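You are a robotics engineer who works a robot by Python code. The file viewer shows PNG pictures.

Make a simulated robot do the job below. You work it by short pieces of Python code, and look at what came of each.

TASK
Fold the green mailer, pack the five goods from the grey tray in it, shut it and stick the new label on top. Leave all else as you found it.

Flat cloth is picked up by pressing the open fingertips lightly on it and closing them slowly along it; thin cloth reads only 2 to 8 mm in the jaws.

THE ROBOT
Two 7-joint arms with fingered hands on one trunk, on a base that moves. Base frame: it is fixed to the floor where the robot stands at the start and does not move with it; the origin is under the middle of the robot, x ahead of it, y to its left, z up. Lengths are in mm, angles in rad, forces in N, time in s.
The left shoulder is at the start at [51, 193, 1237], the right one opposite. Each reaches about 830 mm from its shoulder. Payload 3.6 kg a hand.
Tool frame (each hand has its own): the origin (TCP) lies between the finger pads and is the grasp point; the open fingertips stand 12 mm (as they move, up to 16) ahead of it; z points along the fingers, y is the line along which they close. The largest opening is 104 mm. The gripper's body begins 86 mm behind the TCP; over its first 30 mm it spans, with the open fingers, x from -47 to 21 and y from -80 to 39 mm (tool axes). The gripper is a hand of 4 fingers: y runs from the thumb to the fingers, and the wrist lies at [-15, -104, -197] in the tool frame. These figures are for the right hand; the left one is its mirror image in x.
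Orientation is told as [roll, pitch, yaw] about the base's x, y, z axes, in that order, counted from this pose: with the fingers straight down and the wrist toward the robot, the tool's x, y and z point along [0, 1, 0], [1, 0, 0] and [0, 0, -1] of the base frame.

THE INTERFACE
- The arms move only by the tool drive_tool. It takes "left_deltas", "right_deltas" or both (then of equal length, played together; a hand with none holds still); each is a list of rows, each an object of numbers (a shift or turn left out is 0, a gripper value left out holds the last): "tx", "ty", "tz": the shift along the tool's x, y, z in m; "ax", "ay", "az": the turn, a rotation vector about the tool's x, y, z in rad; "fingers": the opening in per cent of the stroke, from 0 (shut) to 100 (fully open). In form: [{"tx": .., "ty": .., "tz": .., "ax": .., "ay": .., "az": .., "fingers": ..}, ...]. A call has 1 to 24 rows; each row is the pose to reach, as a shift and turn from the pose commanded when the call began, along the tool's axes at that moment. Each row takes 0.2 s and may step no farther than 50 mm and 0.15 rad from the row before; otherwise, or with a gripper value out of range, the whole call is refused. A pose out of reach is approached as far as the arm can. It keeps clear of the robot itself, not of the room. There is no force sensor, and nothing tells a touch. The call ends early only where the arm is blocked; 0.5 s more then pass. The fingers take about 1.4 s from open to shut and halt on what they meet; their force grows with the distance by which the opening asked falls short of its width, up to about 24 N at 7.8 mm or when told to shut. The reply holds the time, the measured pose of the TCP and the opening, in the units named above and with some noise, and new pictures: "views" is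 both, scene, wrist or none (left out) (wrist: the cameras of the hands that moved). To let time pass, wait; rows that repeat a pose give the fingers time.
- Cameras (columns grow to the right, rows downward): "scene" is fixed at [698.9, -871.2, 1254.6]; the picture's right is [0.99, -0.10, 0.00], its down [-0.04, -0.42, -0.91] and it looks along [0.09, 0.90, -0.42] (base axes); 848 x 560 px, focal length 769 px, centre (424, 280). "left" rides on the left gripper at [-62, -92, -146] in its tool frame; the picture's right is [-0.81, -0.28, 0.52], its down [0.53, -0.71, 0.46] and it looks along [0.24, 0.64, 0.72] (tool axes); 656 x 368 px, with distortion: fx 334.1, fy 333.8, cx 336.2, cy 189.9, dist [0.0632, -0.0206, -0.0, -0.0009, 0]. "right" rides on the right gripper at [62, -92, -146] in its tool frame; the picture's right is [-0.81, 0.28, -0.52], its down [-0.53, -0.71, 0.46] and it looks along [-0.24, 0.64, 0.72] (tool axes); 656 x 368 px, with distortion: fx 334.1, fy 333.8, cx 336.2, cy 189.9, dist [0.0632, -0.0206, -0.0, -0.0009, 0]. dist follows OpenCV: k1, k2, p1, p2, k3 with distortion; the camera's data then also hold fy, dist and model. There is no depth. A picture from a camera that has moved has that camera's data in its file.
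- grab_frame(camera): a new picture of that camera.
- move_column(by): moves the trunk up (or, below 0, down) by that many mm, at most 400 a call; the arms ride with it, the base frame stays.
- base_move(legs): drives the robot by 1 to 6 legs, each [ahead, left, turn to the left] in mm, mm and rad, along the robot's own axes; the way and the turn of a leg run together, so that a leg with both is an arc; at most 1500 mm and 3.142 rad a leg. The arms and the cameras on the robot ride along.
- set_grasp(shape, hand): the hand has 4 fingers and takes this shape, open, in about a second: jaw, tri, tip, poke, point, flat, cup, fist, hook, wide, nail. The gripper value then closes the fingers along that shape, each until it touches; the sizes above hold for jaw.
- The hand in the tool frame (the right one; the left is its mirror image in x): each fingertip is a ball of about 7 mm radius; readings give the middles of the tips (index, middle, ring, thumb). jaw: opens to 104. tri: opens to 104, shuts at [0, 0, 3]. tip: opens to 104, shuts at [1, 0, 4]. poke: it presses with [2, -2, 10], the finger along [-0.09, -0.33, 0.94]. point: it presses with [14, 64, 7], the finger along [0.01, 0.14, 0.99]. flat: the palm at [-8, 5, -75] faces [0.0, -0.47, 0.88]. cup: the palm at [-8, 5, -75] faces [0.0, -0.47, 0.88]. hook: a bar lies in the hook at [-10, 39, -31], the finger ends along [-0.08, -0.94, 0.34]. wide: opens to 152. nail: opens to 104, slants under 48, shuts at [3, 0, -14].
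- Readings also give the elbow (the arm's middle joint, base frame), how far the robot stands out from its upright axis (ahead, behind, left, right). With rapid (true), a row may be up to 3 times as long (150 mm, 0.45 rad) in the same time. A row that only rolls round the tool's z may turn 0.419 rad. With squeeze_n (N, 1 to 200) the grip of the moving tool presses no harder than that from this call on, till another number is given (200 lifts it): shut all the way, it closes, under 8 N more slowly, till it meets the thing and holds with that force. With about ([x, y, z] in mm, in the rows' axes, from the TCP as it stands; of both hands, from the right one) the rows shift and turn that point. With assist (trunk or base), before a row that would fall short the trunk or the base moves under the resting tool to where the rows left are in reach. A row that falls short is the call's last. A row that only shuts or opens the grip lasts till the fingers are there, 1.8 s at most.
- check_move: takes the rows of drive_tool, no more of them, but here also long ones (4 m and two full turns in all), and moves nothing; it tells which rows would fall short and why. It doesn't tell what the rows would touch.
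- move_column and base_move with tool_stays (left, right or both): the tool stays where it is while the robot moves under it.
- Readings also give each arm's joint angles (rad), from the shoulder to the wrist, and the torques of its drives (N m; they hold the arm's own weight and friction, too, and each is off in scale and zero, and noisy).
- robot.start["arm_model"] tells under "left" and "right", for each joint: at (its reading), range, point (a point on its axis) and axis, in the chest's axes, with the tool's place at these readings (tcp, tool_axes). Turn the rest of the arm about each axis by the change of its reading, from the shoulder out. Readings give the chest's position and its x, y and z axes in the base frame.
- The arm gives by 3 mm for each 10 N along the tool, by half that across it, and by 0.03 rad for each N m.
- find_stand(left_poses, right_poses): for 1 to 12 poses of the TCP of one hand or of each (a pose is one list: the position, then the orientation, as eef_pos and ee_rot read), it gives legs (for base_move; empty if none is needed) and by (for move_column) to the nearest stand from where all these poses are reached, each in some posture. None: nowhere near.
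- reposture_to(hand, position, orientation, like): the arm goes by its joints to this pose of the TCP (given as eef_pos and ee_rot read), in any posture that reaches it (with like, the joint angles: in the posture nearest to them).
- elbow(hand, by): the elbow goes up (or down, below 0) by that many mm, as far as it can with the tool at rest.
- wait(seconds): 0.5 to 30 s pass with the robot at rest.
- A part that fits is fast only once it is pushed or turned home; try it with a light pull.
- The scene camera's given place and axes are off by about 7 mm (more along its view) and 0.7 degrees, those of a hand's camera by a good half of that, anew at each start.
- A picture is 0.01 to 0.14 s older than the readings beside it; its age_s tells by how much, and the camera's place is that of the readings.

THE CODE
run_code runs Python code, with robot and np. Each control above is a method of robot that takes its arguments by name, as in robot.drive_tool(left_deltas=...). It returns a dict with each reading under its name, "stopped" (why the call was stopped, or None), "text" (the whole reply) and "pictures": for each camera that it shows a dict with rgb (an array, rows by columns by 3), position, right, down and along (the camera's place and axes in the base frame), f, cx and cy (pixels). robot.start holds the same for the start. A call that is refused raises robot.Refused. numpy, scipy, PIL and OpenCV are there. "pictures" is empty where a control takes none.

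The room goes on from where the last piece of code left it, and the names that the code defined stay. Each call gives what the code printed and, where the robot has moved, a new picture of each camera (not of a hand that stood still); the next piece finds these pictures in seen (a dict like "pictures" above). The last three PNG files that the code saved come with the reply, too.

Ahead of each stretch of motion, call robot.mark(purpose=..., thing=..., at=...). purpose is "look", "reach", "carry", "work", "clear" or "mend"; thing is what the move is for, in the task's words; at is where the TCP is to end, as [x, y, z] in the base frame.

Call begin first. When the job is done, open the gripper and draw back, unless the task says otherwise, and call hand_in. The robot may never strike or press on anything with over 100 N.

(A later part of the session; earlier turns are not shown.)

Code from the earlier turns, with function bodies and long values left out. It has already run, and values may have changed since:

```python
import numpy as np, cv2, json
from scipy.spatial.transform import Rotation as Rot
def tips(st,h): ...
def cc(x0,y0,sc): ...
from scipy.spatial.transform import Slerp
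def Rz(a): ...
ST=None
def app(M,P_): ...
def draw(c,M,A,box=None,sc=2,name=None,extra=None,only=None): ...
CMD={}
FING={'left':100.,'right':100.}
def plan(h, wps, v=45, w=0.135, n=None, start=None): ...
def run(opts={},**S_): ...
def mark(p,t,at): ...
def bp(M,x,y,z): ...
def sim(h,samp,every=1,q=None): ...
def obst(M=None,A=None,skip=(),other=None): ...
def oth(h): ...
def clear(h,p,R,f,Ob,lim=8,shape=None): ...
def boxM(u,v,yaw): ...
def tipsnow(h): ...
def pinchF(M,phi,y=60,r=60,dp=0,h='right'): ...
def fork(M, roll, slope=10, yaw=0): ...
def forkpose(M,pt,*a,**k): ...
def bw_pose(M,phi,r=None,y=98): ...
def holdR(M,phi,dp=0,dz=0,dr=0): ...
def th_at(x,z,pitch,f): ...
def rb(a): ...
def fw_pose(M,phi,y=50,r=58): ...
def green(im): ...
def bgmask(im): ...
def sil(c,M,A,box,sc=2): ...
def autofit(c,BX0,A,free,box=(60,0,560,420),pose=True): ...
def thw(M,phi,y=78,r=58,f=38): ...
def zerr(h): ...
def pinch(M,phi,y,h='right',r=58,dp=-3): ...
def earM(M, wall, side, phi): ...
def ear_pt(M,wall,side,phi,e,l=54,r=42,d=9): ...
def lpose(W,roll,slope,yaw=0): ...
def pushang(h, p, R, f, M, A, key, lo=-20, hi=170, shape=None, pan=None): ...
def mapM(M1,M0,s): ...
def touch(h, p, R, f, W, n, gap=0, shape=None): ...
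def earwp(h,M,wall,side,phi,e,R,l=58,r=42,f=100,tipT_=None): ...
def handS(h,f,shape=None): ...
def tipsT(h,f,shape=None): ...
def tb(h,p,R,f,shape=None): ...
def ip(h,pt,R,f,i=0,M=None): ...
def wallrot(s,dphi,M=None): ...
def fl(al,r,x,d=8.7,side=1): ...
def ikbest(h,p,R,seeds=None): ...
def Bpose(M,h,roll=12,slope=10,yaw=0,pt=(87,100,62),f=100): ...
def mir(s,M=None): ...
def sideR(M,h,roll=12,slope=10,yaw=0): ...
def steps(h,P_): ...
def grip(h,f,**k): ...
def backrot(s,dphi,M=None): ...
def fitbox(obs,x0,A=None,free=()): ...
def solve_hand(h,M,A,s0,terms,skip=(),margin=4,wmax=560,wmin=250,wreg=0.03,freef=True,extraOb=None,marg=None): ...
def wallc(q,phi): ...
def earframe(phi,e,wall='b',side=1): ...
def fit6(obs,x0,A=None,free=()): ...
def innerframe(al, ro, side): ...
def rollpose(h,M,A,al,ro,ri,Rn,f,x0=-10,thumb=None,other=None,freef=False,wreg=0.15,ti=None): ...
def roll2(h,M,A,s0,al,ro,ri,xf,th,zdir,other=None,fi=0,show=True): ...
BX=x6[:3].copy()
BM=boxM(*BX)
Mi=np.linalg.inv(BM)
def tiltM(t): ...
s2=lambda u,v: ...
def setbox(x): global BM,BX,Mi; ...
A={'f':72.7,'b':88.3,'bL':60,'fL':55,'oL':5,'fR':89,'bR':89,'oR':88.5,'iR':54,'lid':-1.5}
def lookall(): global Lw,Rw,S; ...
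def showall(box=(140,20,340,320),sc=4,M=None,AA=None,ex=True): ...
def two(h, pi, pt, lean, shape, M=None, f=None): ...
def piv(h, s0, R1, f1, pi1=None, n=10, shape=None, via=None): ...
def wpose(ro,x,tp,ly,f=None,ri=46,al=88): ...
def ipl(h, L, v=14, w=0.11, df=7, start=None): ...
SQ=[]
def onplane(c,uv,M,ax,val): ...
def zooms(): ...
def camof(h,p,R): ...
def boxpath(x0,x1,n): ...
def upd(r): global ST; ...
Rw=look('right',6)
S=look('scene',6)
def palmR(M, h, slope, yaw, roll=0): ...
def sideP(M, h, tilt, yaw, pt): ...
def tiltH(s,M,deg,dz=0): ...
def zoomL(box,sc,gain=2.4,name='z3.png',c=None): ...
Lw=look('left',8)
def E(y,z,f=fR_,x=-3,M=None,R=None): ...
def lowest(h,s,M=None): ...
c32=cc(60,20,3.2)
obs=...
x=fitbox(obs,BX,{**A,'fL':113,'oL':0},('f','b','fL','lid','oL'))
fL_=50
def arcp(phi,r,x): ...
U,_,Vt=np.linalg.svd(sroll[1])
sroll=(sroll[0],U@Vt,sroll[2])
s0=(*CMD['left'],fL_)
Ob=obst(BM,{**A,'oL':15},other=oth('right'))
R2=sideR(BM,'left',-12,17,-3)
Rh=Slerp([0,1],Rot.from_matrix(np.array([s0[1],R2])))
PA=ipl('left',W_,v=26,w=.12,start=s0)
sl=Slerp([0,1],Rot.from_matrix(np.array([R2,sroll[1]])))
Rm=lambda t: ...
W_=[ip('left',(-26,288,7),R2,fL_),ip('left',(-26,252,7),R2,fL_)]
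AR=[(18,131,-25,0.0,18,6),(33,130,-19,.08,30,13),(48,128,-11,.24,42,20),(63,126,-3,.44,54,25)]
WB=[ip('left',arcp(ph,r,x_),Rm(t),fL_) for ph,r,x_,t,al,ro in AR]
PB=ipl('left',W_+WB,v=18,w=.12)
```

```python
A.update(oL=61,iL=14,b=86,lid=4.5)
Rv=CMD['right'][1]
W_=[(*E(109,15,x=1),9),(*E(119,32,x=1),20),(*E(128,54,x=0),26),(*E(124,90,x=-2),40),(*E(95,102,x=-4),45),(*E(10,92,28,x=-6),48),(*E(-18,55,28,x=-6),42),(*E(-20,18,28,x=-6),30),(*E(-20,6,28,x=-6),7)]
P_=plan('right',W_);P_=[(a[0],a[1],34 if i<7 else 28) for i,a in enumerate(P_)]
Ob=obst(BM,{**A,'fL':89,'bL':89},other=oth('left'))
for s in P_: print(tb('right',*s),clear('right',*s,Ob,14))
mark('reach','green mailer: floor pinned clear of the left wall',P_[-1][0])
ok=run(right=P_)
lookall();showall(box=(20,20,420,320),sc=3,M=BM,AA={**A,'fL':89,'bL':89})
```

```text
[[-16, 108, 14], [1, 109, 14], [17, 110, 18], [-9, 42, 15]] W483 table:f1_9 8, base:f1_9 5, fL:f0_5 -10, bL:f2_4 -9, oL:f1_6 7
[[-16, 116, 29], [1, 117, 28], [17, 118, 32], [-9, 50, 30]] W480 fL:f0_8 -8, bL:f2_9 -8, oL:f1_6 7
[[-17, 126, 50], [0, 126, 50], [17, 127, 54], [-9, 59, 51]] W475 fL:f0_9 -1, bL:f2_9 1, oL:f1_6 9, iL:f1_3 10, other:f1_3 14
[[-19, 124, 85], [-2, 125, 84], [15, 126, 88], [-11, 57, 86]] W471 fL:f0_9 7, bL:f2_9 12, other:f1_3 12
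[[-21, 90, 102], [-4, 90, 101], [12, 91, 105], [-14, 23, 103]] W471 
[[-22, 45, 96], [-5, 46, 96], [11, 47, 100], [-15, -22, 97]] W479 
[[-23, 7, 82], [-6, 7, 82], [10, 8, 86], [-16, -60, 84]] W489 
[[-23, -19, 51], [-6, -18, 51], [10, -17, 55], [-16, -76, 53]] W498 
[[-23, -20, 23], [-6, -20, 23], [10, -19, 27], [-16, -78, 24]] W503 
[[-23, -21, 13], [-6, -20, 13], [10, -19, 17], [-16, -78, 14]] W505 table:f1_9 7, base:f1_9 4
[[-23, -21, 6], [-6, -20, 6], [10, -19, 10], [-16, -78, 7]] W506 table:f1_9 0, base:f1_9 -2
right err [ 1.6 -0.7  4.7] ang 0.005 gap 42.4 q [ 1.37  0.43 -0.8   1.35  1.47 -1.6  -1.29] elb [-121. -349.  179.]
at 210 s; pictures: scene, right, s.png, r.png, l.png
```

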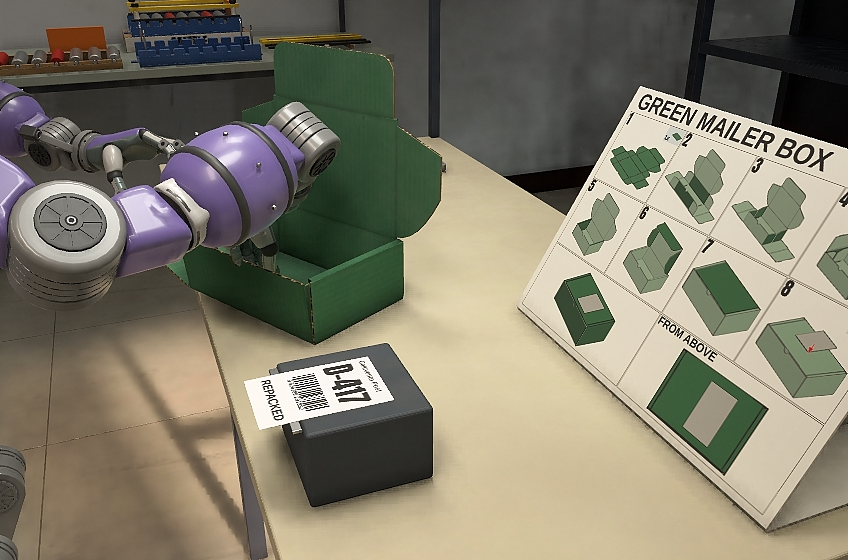

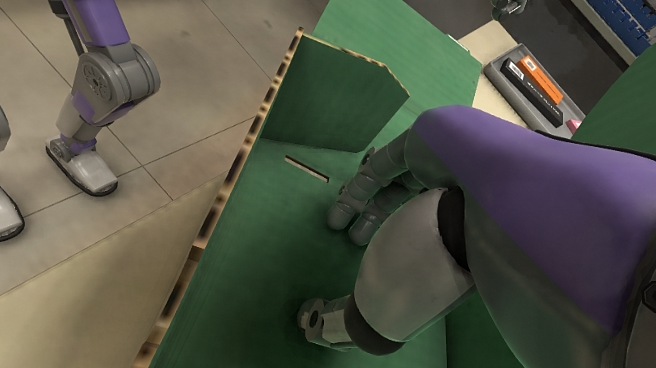

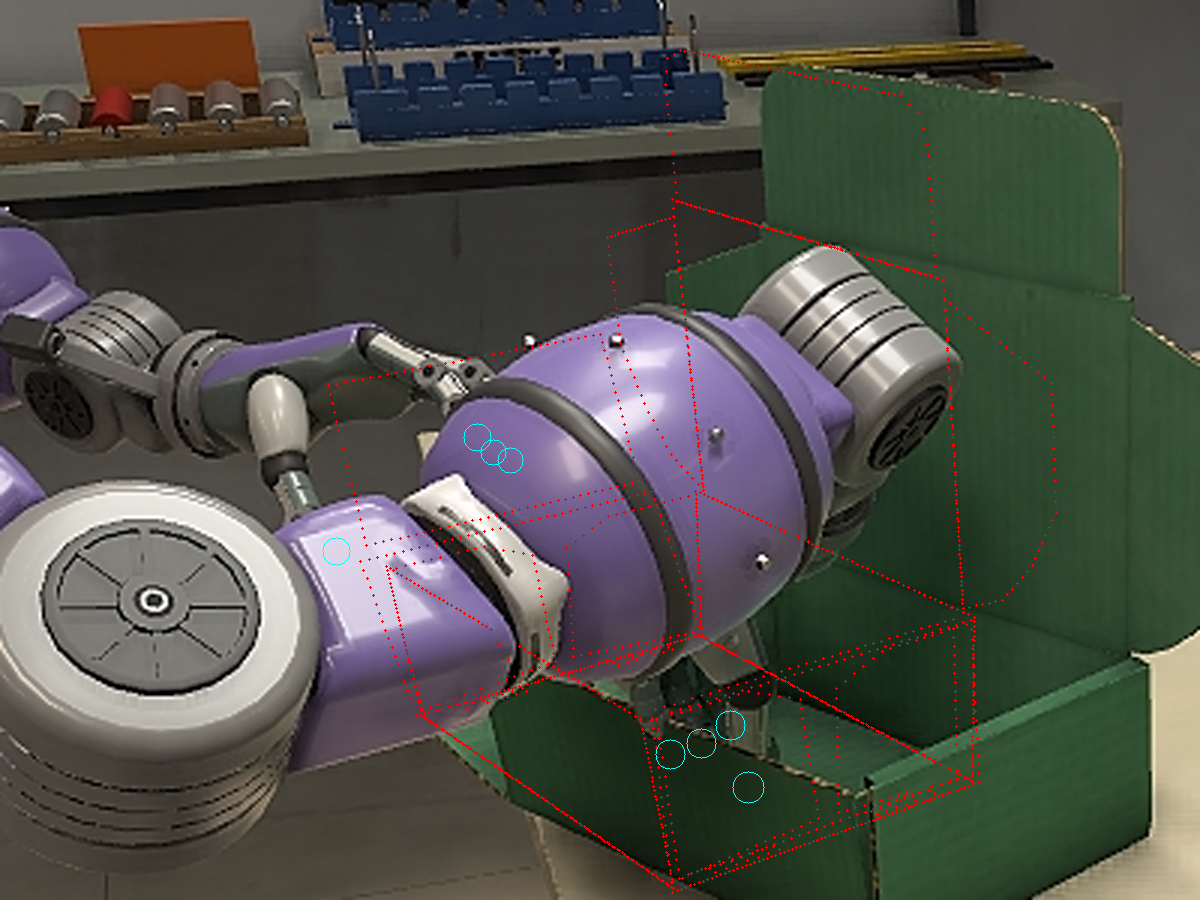

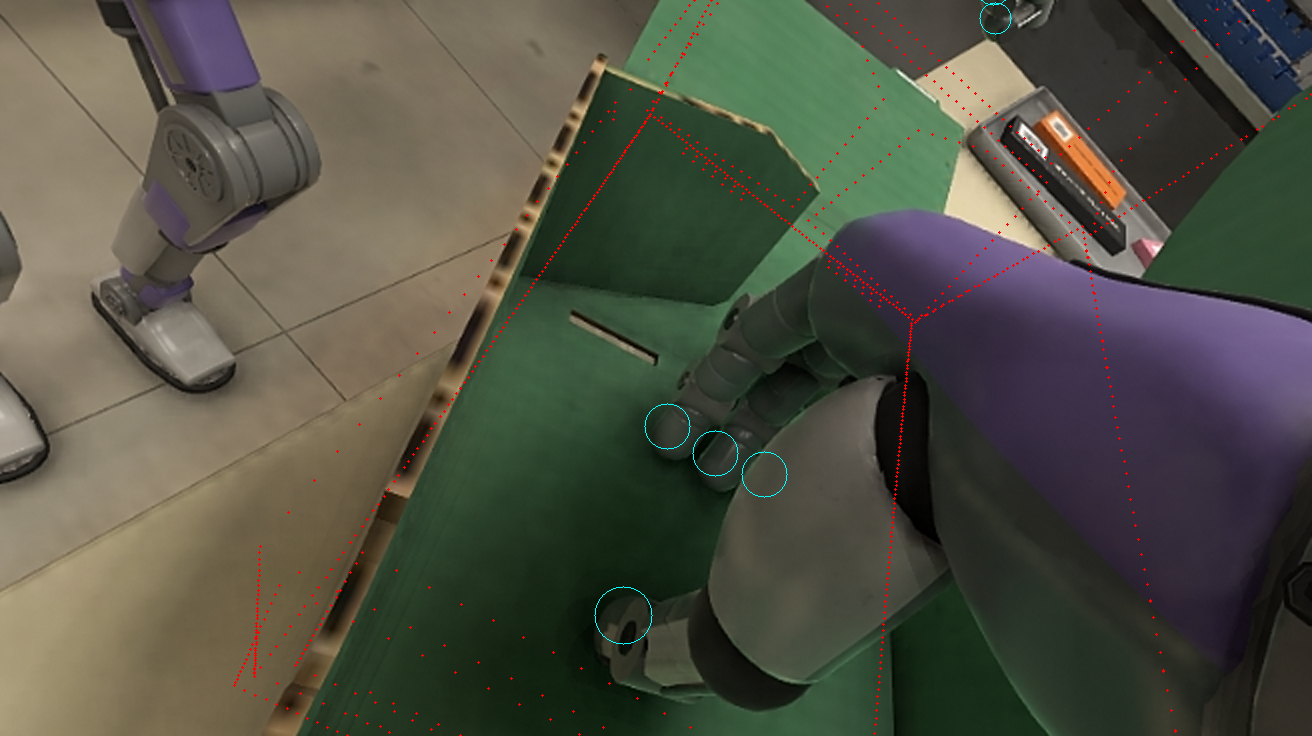

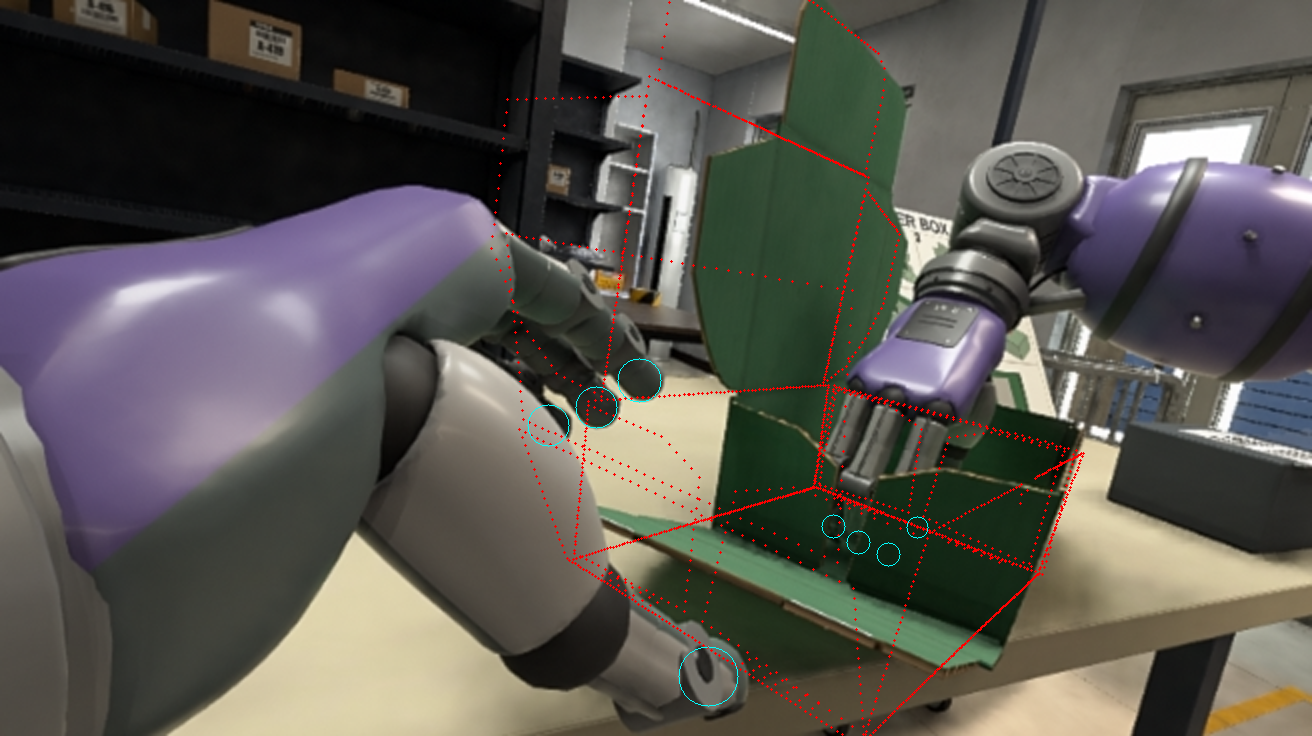

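```python
c30=cc(20,20,3)
obs=[(S,(314,343.5),'oR',0),(S,c30(1151,836),'oR',1),(S,c30(1147,660),'oR',2),(S,c30(873,790),'oR',3),(S,c30(1130,297),'lid',1),(S,c30(762,226),'lid',2),(S,c30(668,272),'dL',4),(S,c30(503,797),'f',1),
(Rw,s2(601,60),'f',2),(Rw,s2(520,276),'f',1),(Rw,s2(716,305),'fL',1),(Rw,s2(818,188),'fL',2),(Rw,s2(768,130),'fL',3),(Rw,s2(398,497),'f',3),(Rw,s2(963,130),'iL',2),(Rw,s2(572,311),'sL0',3),(Rw,s2(659,357),'sL0',2),
(Lw,s2(1003,645),'f',1),(Lw,s2(1064,492),'f',2),(Lw,s2(1082,424),'f',6),(Lw,s2(709,157),'dL',4),(Lw,s2(714,516),'b',3),(Lw,s2(732,397),'b',2),(Lw,s2(943,669),'iL',3),(Lw,s2(992,668),'oL',3),(Lw,s2(941,468),'fL',3),(Lw,s2(805,431),'bL',3),(Lw,s2(824,459),'bL',2)]
fr=('f','b','fL','bL','oL','iL','lid')
x=fitbox(obs,[115,-165,26],{**A,'fL':68,'bL':68,'oL':18,'iL':0},fr)
Mn=boxM(*x[:3]);An={**A,**dict(zip(fr,x[3:]))}
print(app(np.linalg.inv(Mn),tips(ST,'right')).round(),app(np.linalg.inv(Mn),tips(ST,'left')).round())
print(clear('right',*CMD['right'],FING['right'],obst(Mn,An),40))
draw(S,Mn,An,(120,20,480,380),3,'s.png');draw(Rw,Mn,An,(200,0,560,260),4,'r.png');draw(Lw,Mn,An,(270,150,600,368),4,'l.png')
```

```text
[ 121.5 -158.4   29.1] {'f': 84.9, 'b': 88.9, 'fL': 68.6, 'bL': 73.6, 'oL': 17.5, 'iL': 5.3, 'lid': 0.8} median 3.2 bad [('lid', 1, 4), ('f', 1, 7), ('f', 1, 6), ('f', 1, 7), ('f', 2, 8), ('f', 6, 5), ('b', 3, 7), ('iL', 3, 5), ('oL', 3, 6), ('fL', 3, 6), ('bL', 3, 6), ('bL', 2, 4)]
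[[-19.  85.  11.]
 [ -2.  84.  11.]
 [ 14.  83.  15.]
 [-21.  29.  13.]] [[ 29. 279. 110.]
 [ 40. 285.  99.]
 [ 54. 291.  90.]
 [-31. 322.  57.]]
W506 table:f1_9 0, base:f1_9 -2, fL:f0_3 22, bL:f1_3 23, oL:f0_7 23
at 210 s; pictures: s.png, r.png, l.png
```

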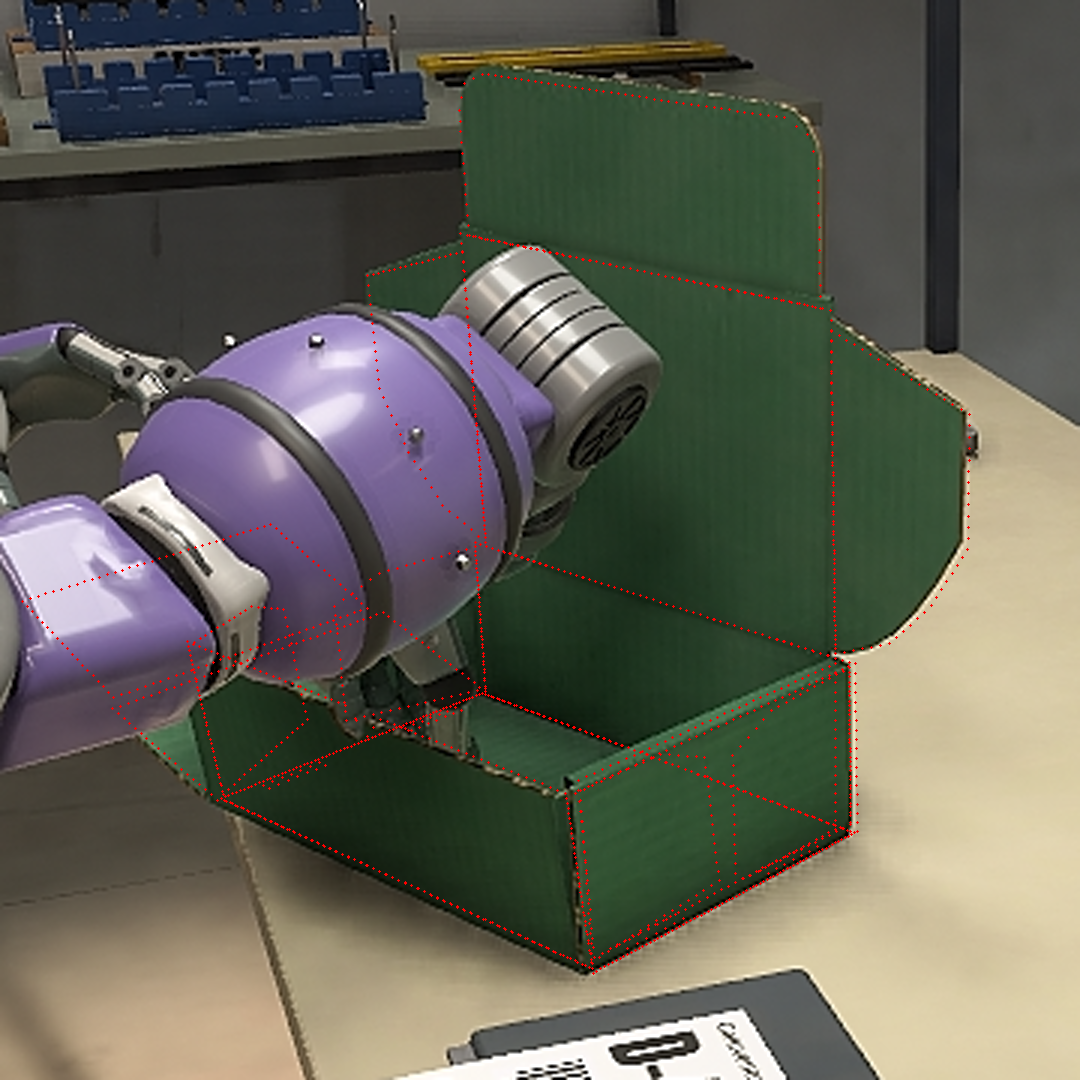

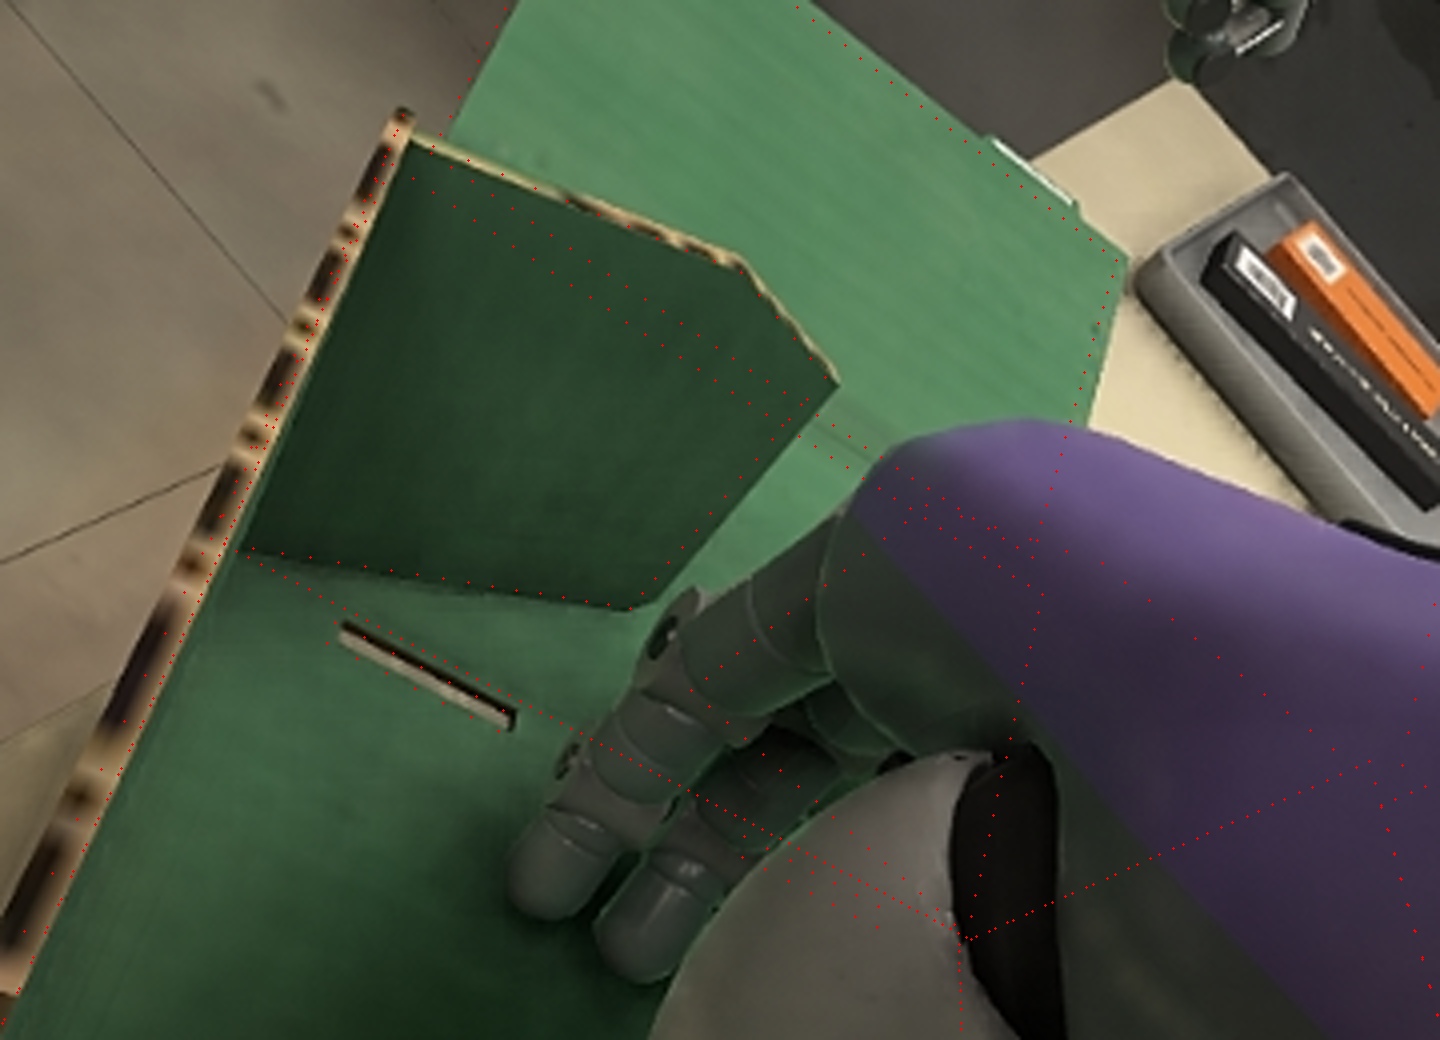

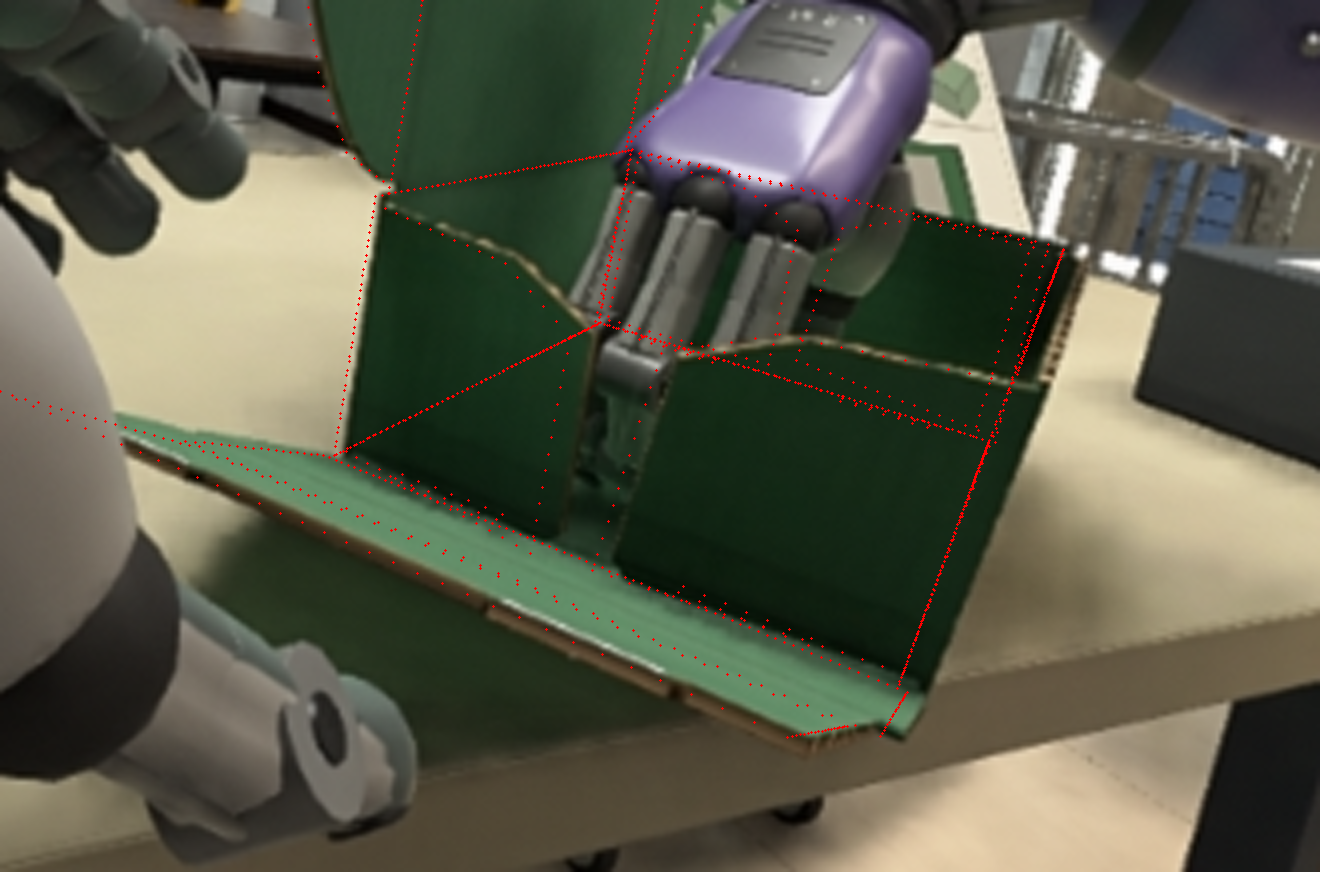

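```python
setbox([121,-159,29.0]);A.update(f=84.5,b=87,fL=68.6,bL=73,oL=18,iL=5,lid=3)
Ry45=BM[:3,:3]@Rz(-45)@BM[:3,:3].T@sideP(BM,'right',0,0,(0,0,0))[1]
sr0=(*CMD['right'],28);Rh=Slerp([0,1],Rot.from_matrix(np.array([sr0[1],Ry45])))
pr=app(Mi,CMD['right'][0])[0];print(pr.round())
W_=[(bp(BM,pr[0],pr[1]-4,24),Rh(.05).as_matrix(),28,14),(bp(BM,-6,-36,24),Rh(.95).as_matrix(),28,30),(bp(BM,-6,-42,10.6),Ry45,28,7)]
PR=plan('right',W_,w=.11)
Ob=obst(BM,A)
for s in PR: print(tb('right',*s),clear('right',*s,Ob,20))
sim('right',PR,3)
R2=sideR(BM,'left',-12,17,-3);s0=(*CMD['left'],fL_);Rh=Slerp([0,1],Rot.from_matrix(np.array([s0[1],R2])))
W_=[ip('left',(8,310,84),Rh(.45).as_matrix(),fL_),ip('left',(-22,308,38),Rh(.95).as_matrix(),fL_),ip('left',(-24,254,28),R2,fL_)]
PL=ipl('left',W_,v=24,w=.12,start=s0)
for s in PL: print(tb('left',*s),clear('left',*s,Ob,20))
sim('left',PL,3)
```

```text
[-17.  59.  10.]
[[-19, 84, 19], [-2, 82, 19], [15, 80, 23], [-22, 27, 20]] W501 table:f1_9 13, base:f1_9 11
[[-14, 70, 20], [2, 66, 20], [19, 62, 24], [-23, 12, 21]] W498 table:f1_9 14, base:f1_9 12
[[-9, 53, 20], [7, 47, 20], [23, 42, 24], [-24, -3, 21]] W495 table:f1_9 14, base:f1_9 12
[[-4, 37, 20], [11, 29, 20], [26, 23, 24], [-25, -18, 21]] W493 table:f1_9 14, base:f1_9 12
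[[1, 20, 20], [15, 11, 20], [29, 3, 24], [-25, -32, 21]] W490 table:f1_9 14, base:f1_9 12
[[5, 2, 20], [19, -8, 20], [32, -18, 24], [-26, -46, 21]] W487 table:f1_9 14, base:f1_9 12
[[9, -12, 19], [22, -23, 19], [34, -34, 23], [-26, -58, 20]] W486 table:f1_9 13, base:f1_9 10
[[9, -15, 13], [22, -27, 13], [34, -37, 17], [-26, -60, 14]] W486 table:f1_9 7, base:f1_9 4
[[10, -18, 7], [22, -30, 7], [34, -41, 11], [-27, -63, 8]] W487 table:f1_9 1, base:f1_9 -2
  1 [ 1.43  0.49 -0.9   1.38  1.56 -1.53 -1.25] e0 m0.48 j6 elb [-116. -363.  192.] wr [ 129. -212.  221.]
  4 [ 1.47  0.63 -0.99  1.39  1.62 -1.32 -1.07] e0 m0.68 j6 elb [-127. -400.  212.] wr [ 126. -261.  222.]
  7 [ 1.46  0.71 -0.97  1.39  1.57 -1.19 -0.88] e0 m0.82 j6 elb [-140. -421.  217.] wr [ 122. -299.  221.]
  9 [ 1.44  0.71 -0.97  1.37  1.56 -1.16 -0.88] e0 m0.84 j6 elb [-143. -420.  213.] wr [ 122. -303.  209.]
[[23, 290, 103], [33, 295, 90], [45, 303, 80], [-44, 329, 53]] W321 
[[15, 300, 93], [25, 305, 80], [35, 313, 69], [-56, 334, 48]] W318 
[[8, 310, 84], [17, 315, 70], [26, 323, 58], [-68, 340, 42]] W316 
[[-2, 309, 69], [5, 314, 54], [13, 322, 41], [-82, 334, 32]] W316 
[[-12, 309, 53], [-6, 313, 38], [0, 322, 25], [-96, 328, 22]] W316 
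[[-22, 308, 38], [-17, 312, 22], [-12, 321, 8], [-108, 323, 13]] W318 
[[-23, 290, 35], [-18, 294, 19], [-13, 303, 5], [-109, 304, 10]] W316 
[[-23, 272, 31], [-19, 276, 15], [-14, 285, 1], [-110, 286, 7]] W316 iL:f0_7 15
[[-24, 254, 28], [-20, 258, 12], [-15, 267, -2], [-111, 267, 5]] W317 table:f2_9 15, iL:f0_5 9
  1 [-0.05  1.12 -0.17  2.19  0.62  0.26  0.96] e0 m0.32 j4 elb [-403.  429.  217.] wr [-181.  280.  106.]
  4 [-0.22  0.93 -0.13  2.21  0.69  0.26  0.92] e0 m0.30 j4 elb [-459.  398.  191.] wr [-234.  258.   73.]
  7 [-0.2   0.69 -0.22  2.19  0.71  0.17  0.85] e0 m0.32 j4 elb [-492.  343.  148.] wr [-257.  210.   45.]
  9 [-0.11  0.54 -0.27  2.17  0.69  0.06  0.8 ] e0 m0.35 j4 elb [-489.  305.  115.] wr [-241.  176.   39.]
at 210 s; pictures: none, as the robot has not moved
```

```python
PR[-1]=(PR[-1][0]-[0,0,.8],PR[-1][1],28)
R2=sideR(BM,'left',-12,17,-11);Rh=Slerp([0,1],Rot.from_matrix(np.array([s0[1],R2])))
W_=[ip('left',(8,310,84),Rh(.45).as_matrix(),fL_),ip('left',(-22,308,40),Rh(.95).as_matrix(),fL_),ip('left',(-24,256,31),R2,fL_)]
PL=ipl('left',W_,v=24,w=.12,start=s0)
for s in PL[-4:]: print(tb('left',*s),clear('left',*s,Ob,20))
PB=ipl('left',[ip('left',arcp(21,138,-23),R2,fL_),ip('left',arcp(32,137,-20),R2,fL_)],v=10,start=W_[-1])
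mark('mend','green mailer: left flap taken again',PB[-1][0])
ok=run(left=PL+PB,right=PR)
lookall();showall(box=(100,20,480,380),sc=3,M=BM,AA={**A,'oL':31,'fL':77,'bL':77})
```

```text
[[-22, 308, 40], [-17, 312, 24], [-11, 319, 10], [-106, 334, 15]] W332 
[[-23, 291, 37], [-18, 294, 21], [-12, 302, 7], [-107, 316, 13]] W329 iL:f0_9 20
[[-23, 273, 34], [-19, 277, 18], [-13, 285, 4], [-108, 299, 10]] W328 iL:f0_8 13
[[-24, 256, 31], [-19, 260, 15], [-14, 267, 1], [-109, 281, 8]] W328 table:f2_9 14, iL:f0_5 7
left err [-2.   0.9 -2.4] ang 0.012 gap 72.7 q [-0.01  0.71 -0.28  2.26  0.69 -0.04  0.96] elb [-448.  347.  130.]
right err [2.7 0.2 5.2] ang 0.014 gap 41.9 q [ 1.29  0.6  -0.66  1.38  1.37 -1.33 -0.9 ] elb [-150. -398.  178.]
at 213 s; pictures: scene, right, left, s.png, r.png, l.png
```

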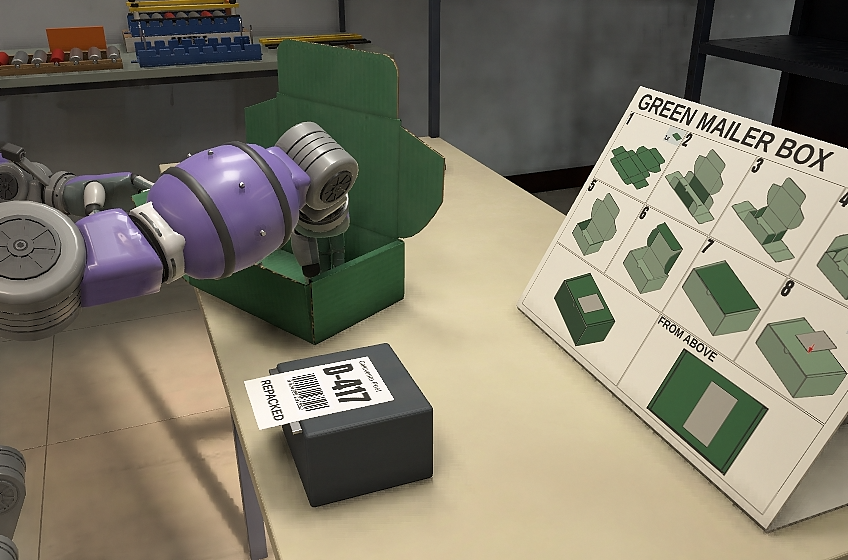

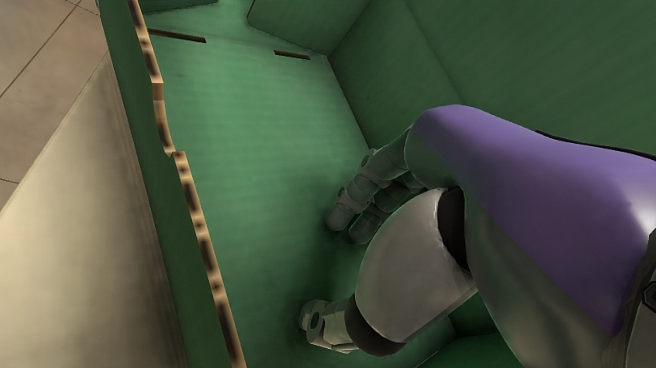

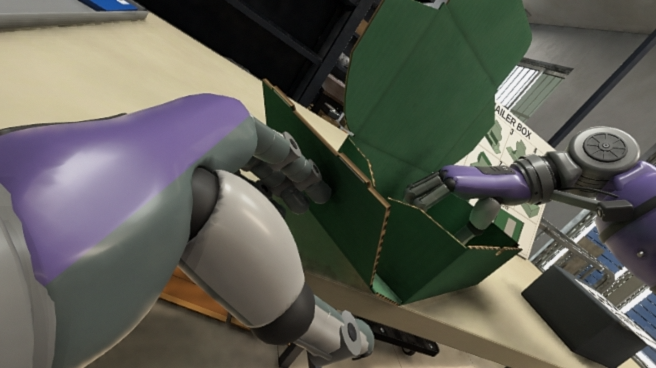

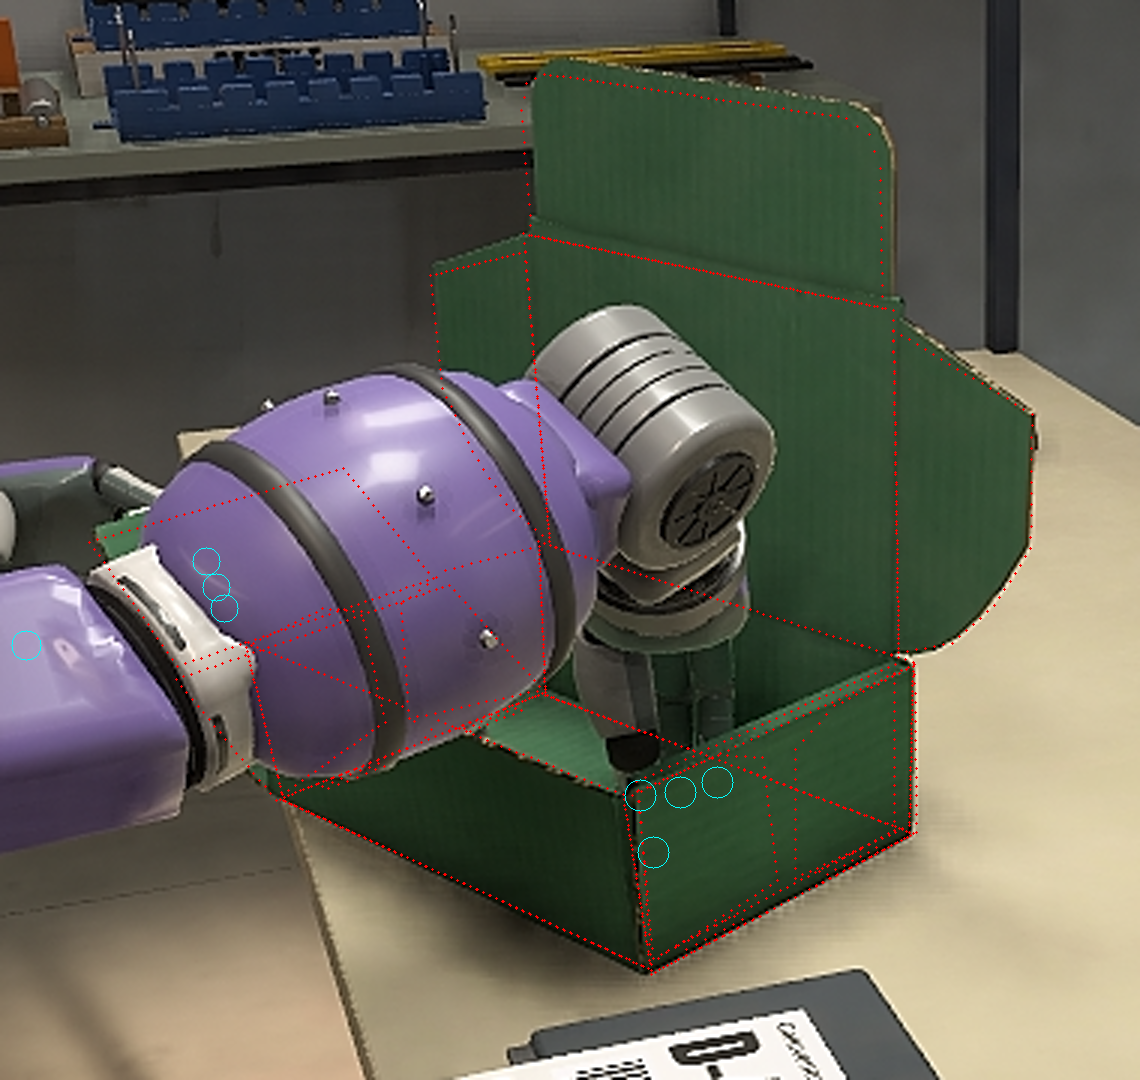

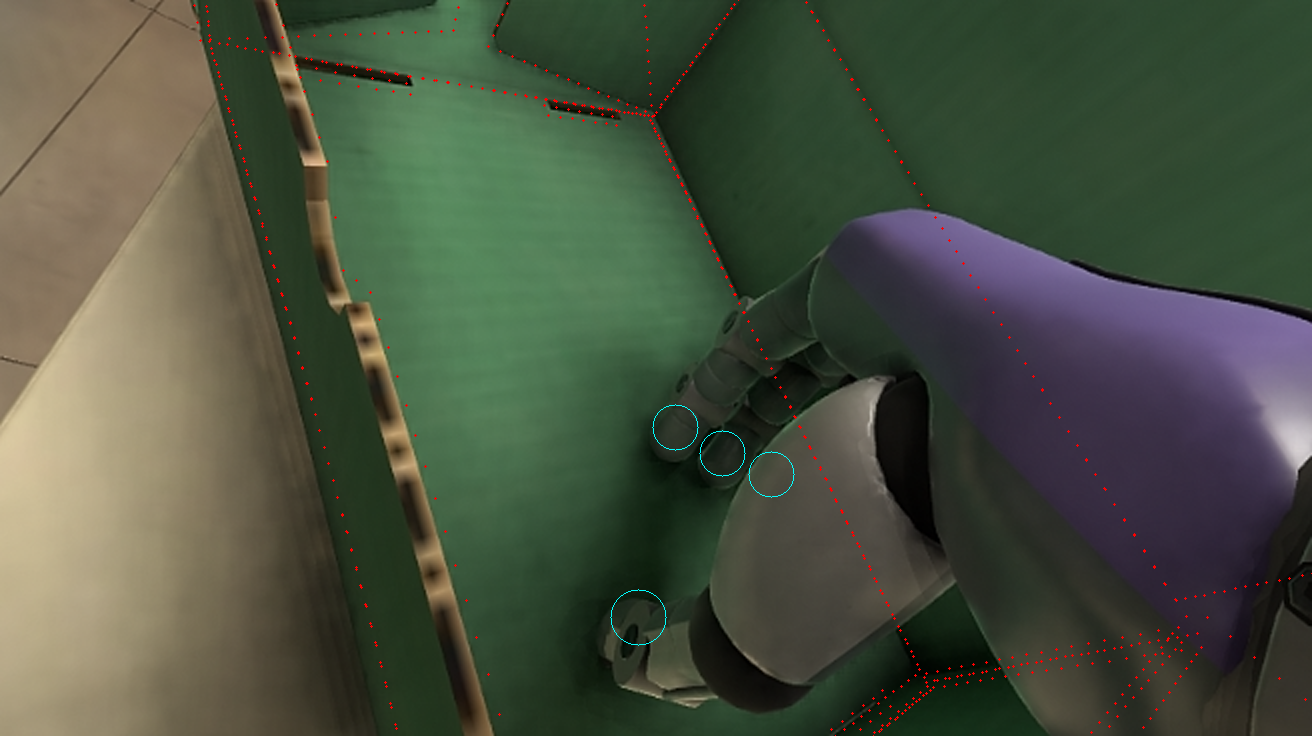

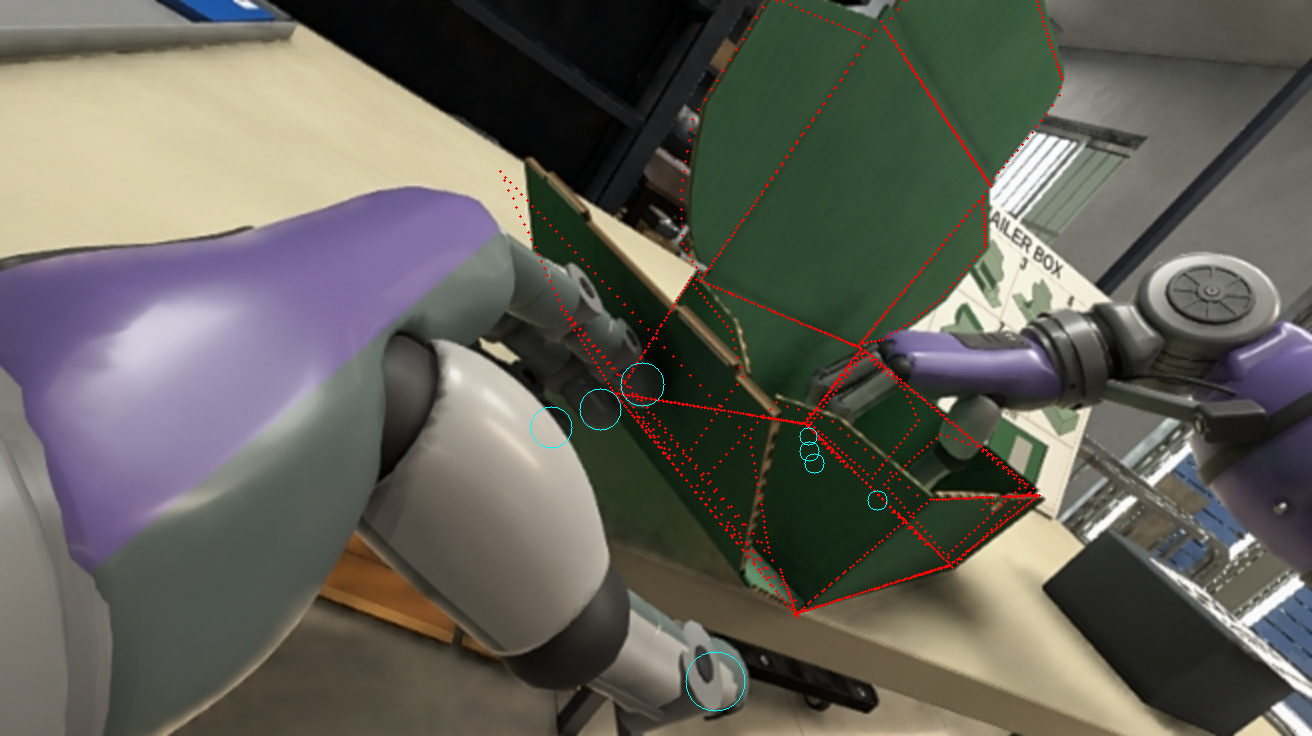

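```python
c30=cc(100,20,3)
obs=[(S,c30(645,974),'oR',0),(S,c30(913,836),'oR',1),(S,c30(913,662),'oR',2),(S,c30(634,790),'oR',3),(S,c30(900,298),'lid',1),(S,c30(533,216),'lid',2),(S,c30(433,262),'dL',4),(S,c30(97,527),'iL',3),(S,c30(622,797),'f',6),
(Rw,s2(437,4),'fL',1),(Rw,s2(494,45),'bL',1),(Rw,s2(654,115),'b',3),(Rw,s2(315,163),'f',3),(Rw,s2(360,304),'f',5),(Rw,s2(412,77),'sL0',2),(Rw,s2(549,100),'sL1',3),(Rw,s2(618,112),'sL1',2),
(Lw,s2(799,611),'f',1),(Lw,s2(932,494),'f',2),(Lw,s2(1040,497),'f',6),(Lw,s2(777,412),'iL',3),(Lw,s2(527,159),'iL',2),(Lw,s2(745,583),'oL',3),(Lw,s2(836,412),'fL',3),(Lw,s2(779,396),'fL',2),(Lw,s2(742,330),'bL',3),(Lw,s2(698,270),'b',2)]
x=fitbox(obs,BX,{**A,'oL':24,'iL':25},fr)
Mn=boxM(*x[:3]);An={**A,**dict(zip(fr,x[3:]))}
draw(Lw,Mn,An,(240,60,540,330),4,'l.png');draw(Rw,Mn,An,(80,0,400,120),4,'r.png')
print(ST['left_joint torques'])
```

```text
[ 121.7 -155.8   28.8] {'f': 82.3, 'b': 87.4, 'fL': 71.6, 'bL': 78.1, 'oL': 23.2, 'iL': 30.1, 'lid': 0.6} median 2.4 bad [('lid', 2, 5), ('dL', 4, 4), ('fL', 1, 5), ('f', 3, 8), ('f', 5, 14), ('f', 1, 5), ('f', 2, 4), ('fL', 3, 5), ('bL', 3, 8), ('b', 2, 6)]
[2.05, 3.72, 3.09, 5.17, 0.0, 1.48, 0.01]
at 213 s; pictures: l.png, r.png
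```

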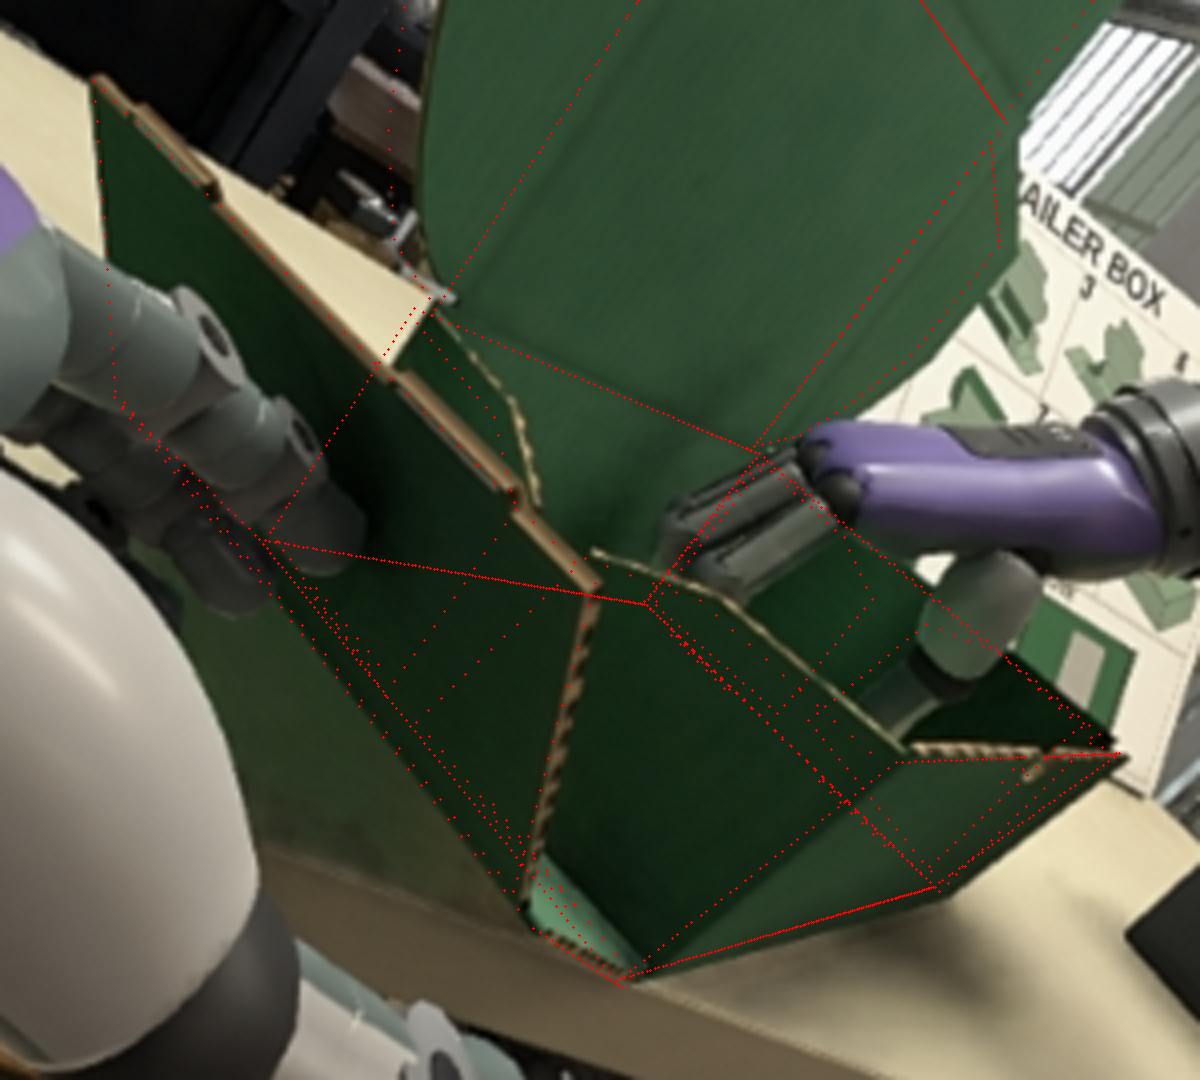

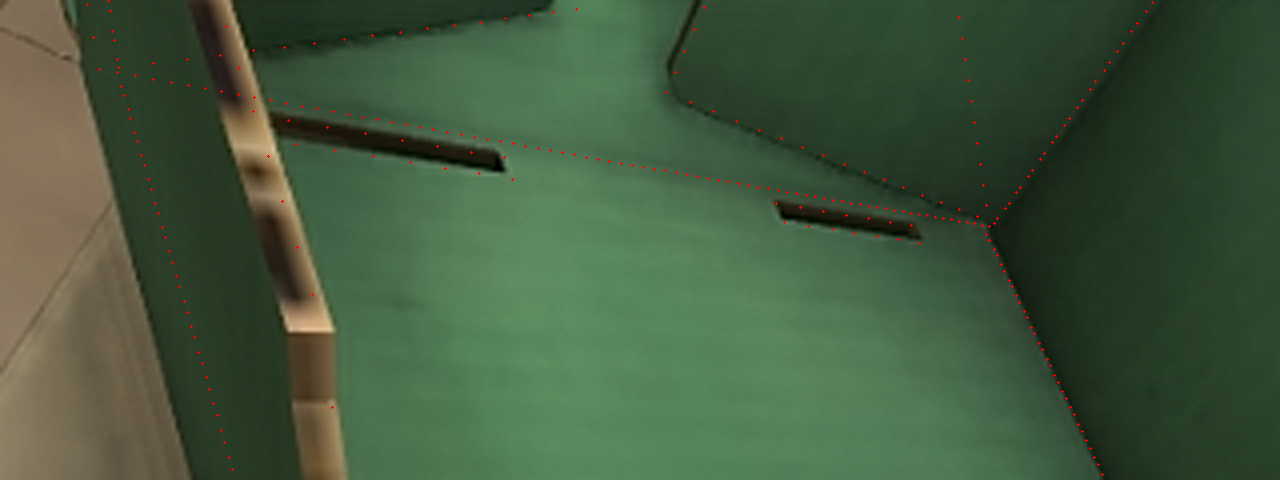

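```python
P_=ipl('left',[ip('left',arcp(39,134,-18),R2,fL_)],v=6)
mark('work','green mailer: left flap raised',P_[-1][0])
ok=run(left=P_)
print(ST['left_joint torques'],zerr('right'))
lookall()
draw(Lw,None,None,(240,60,540,330),4,'l.png');draw(Rw,Mn,An,(80,0,400,120),4,'r.png')
```

```text
left err [-2.1 -0.1 -0.8] ang 0.005 gap 74.2 q [ 0.01  0.65 -0.26  2.3   0.67 -0.14  0.96] elb [-448.  334.  119.]
[1.55, 2.78, 2.8, 5.38, -0.06, 1.08, -0.03] 3.9689957161185703
at 214 s; pictures: scene, left, l.png, r.png
```

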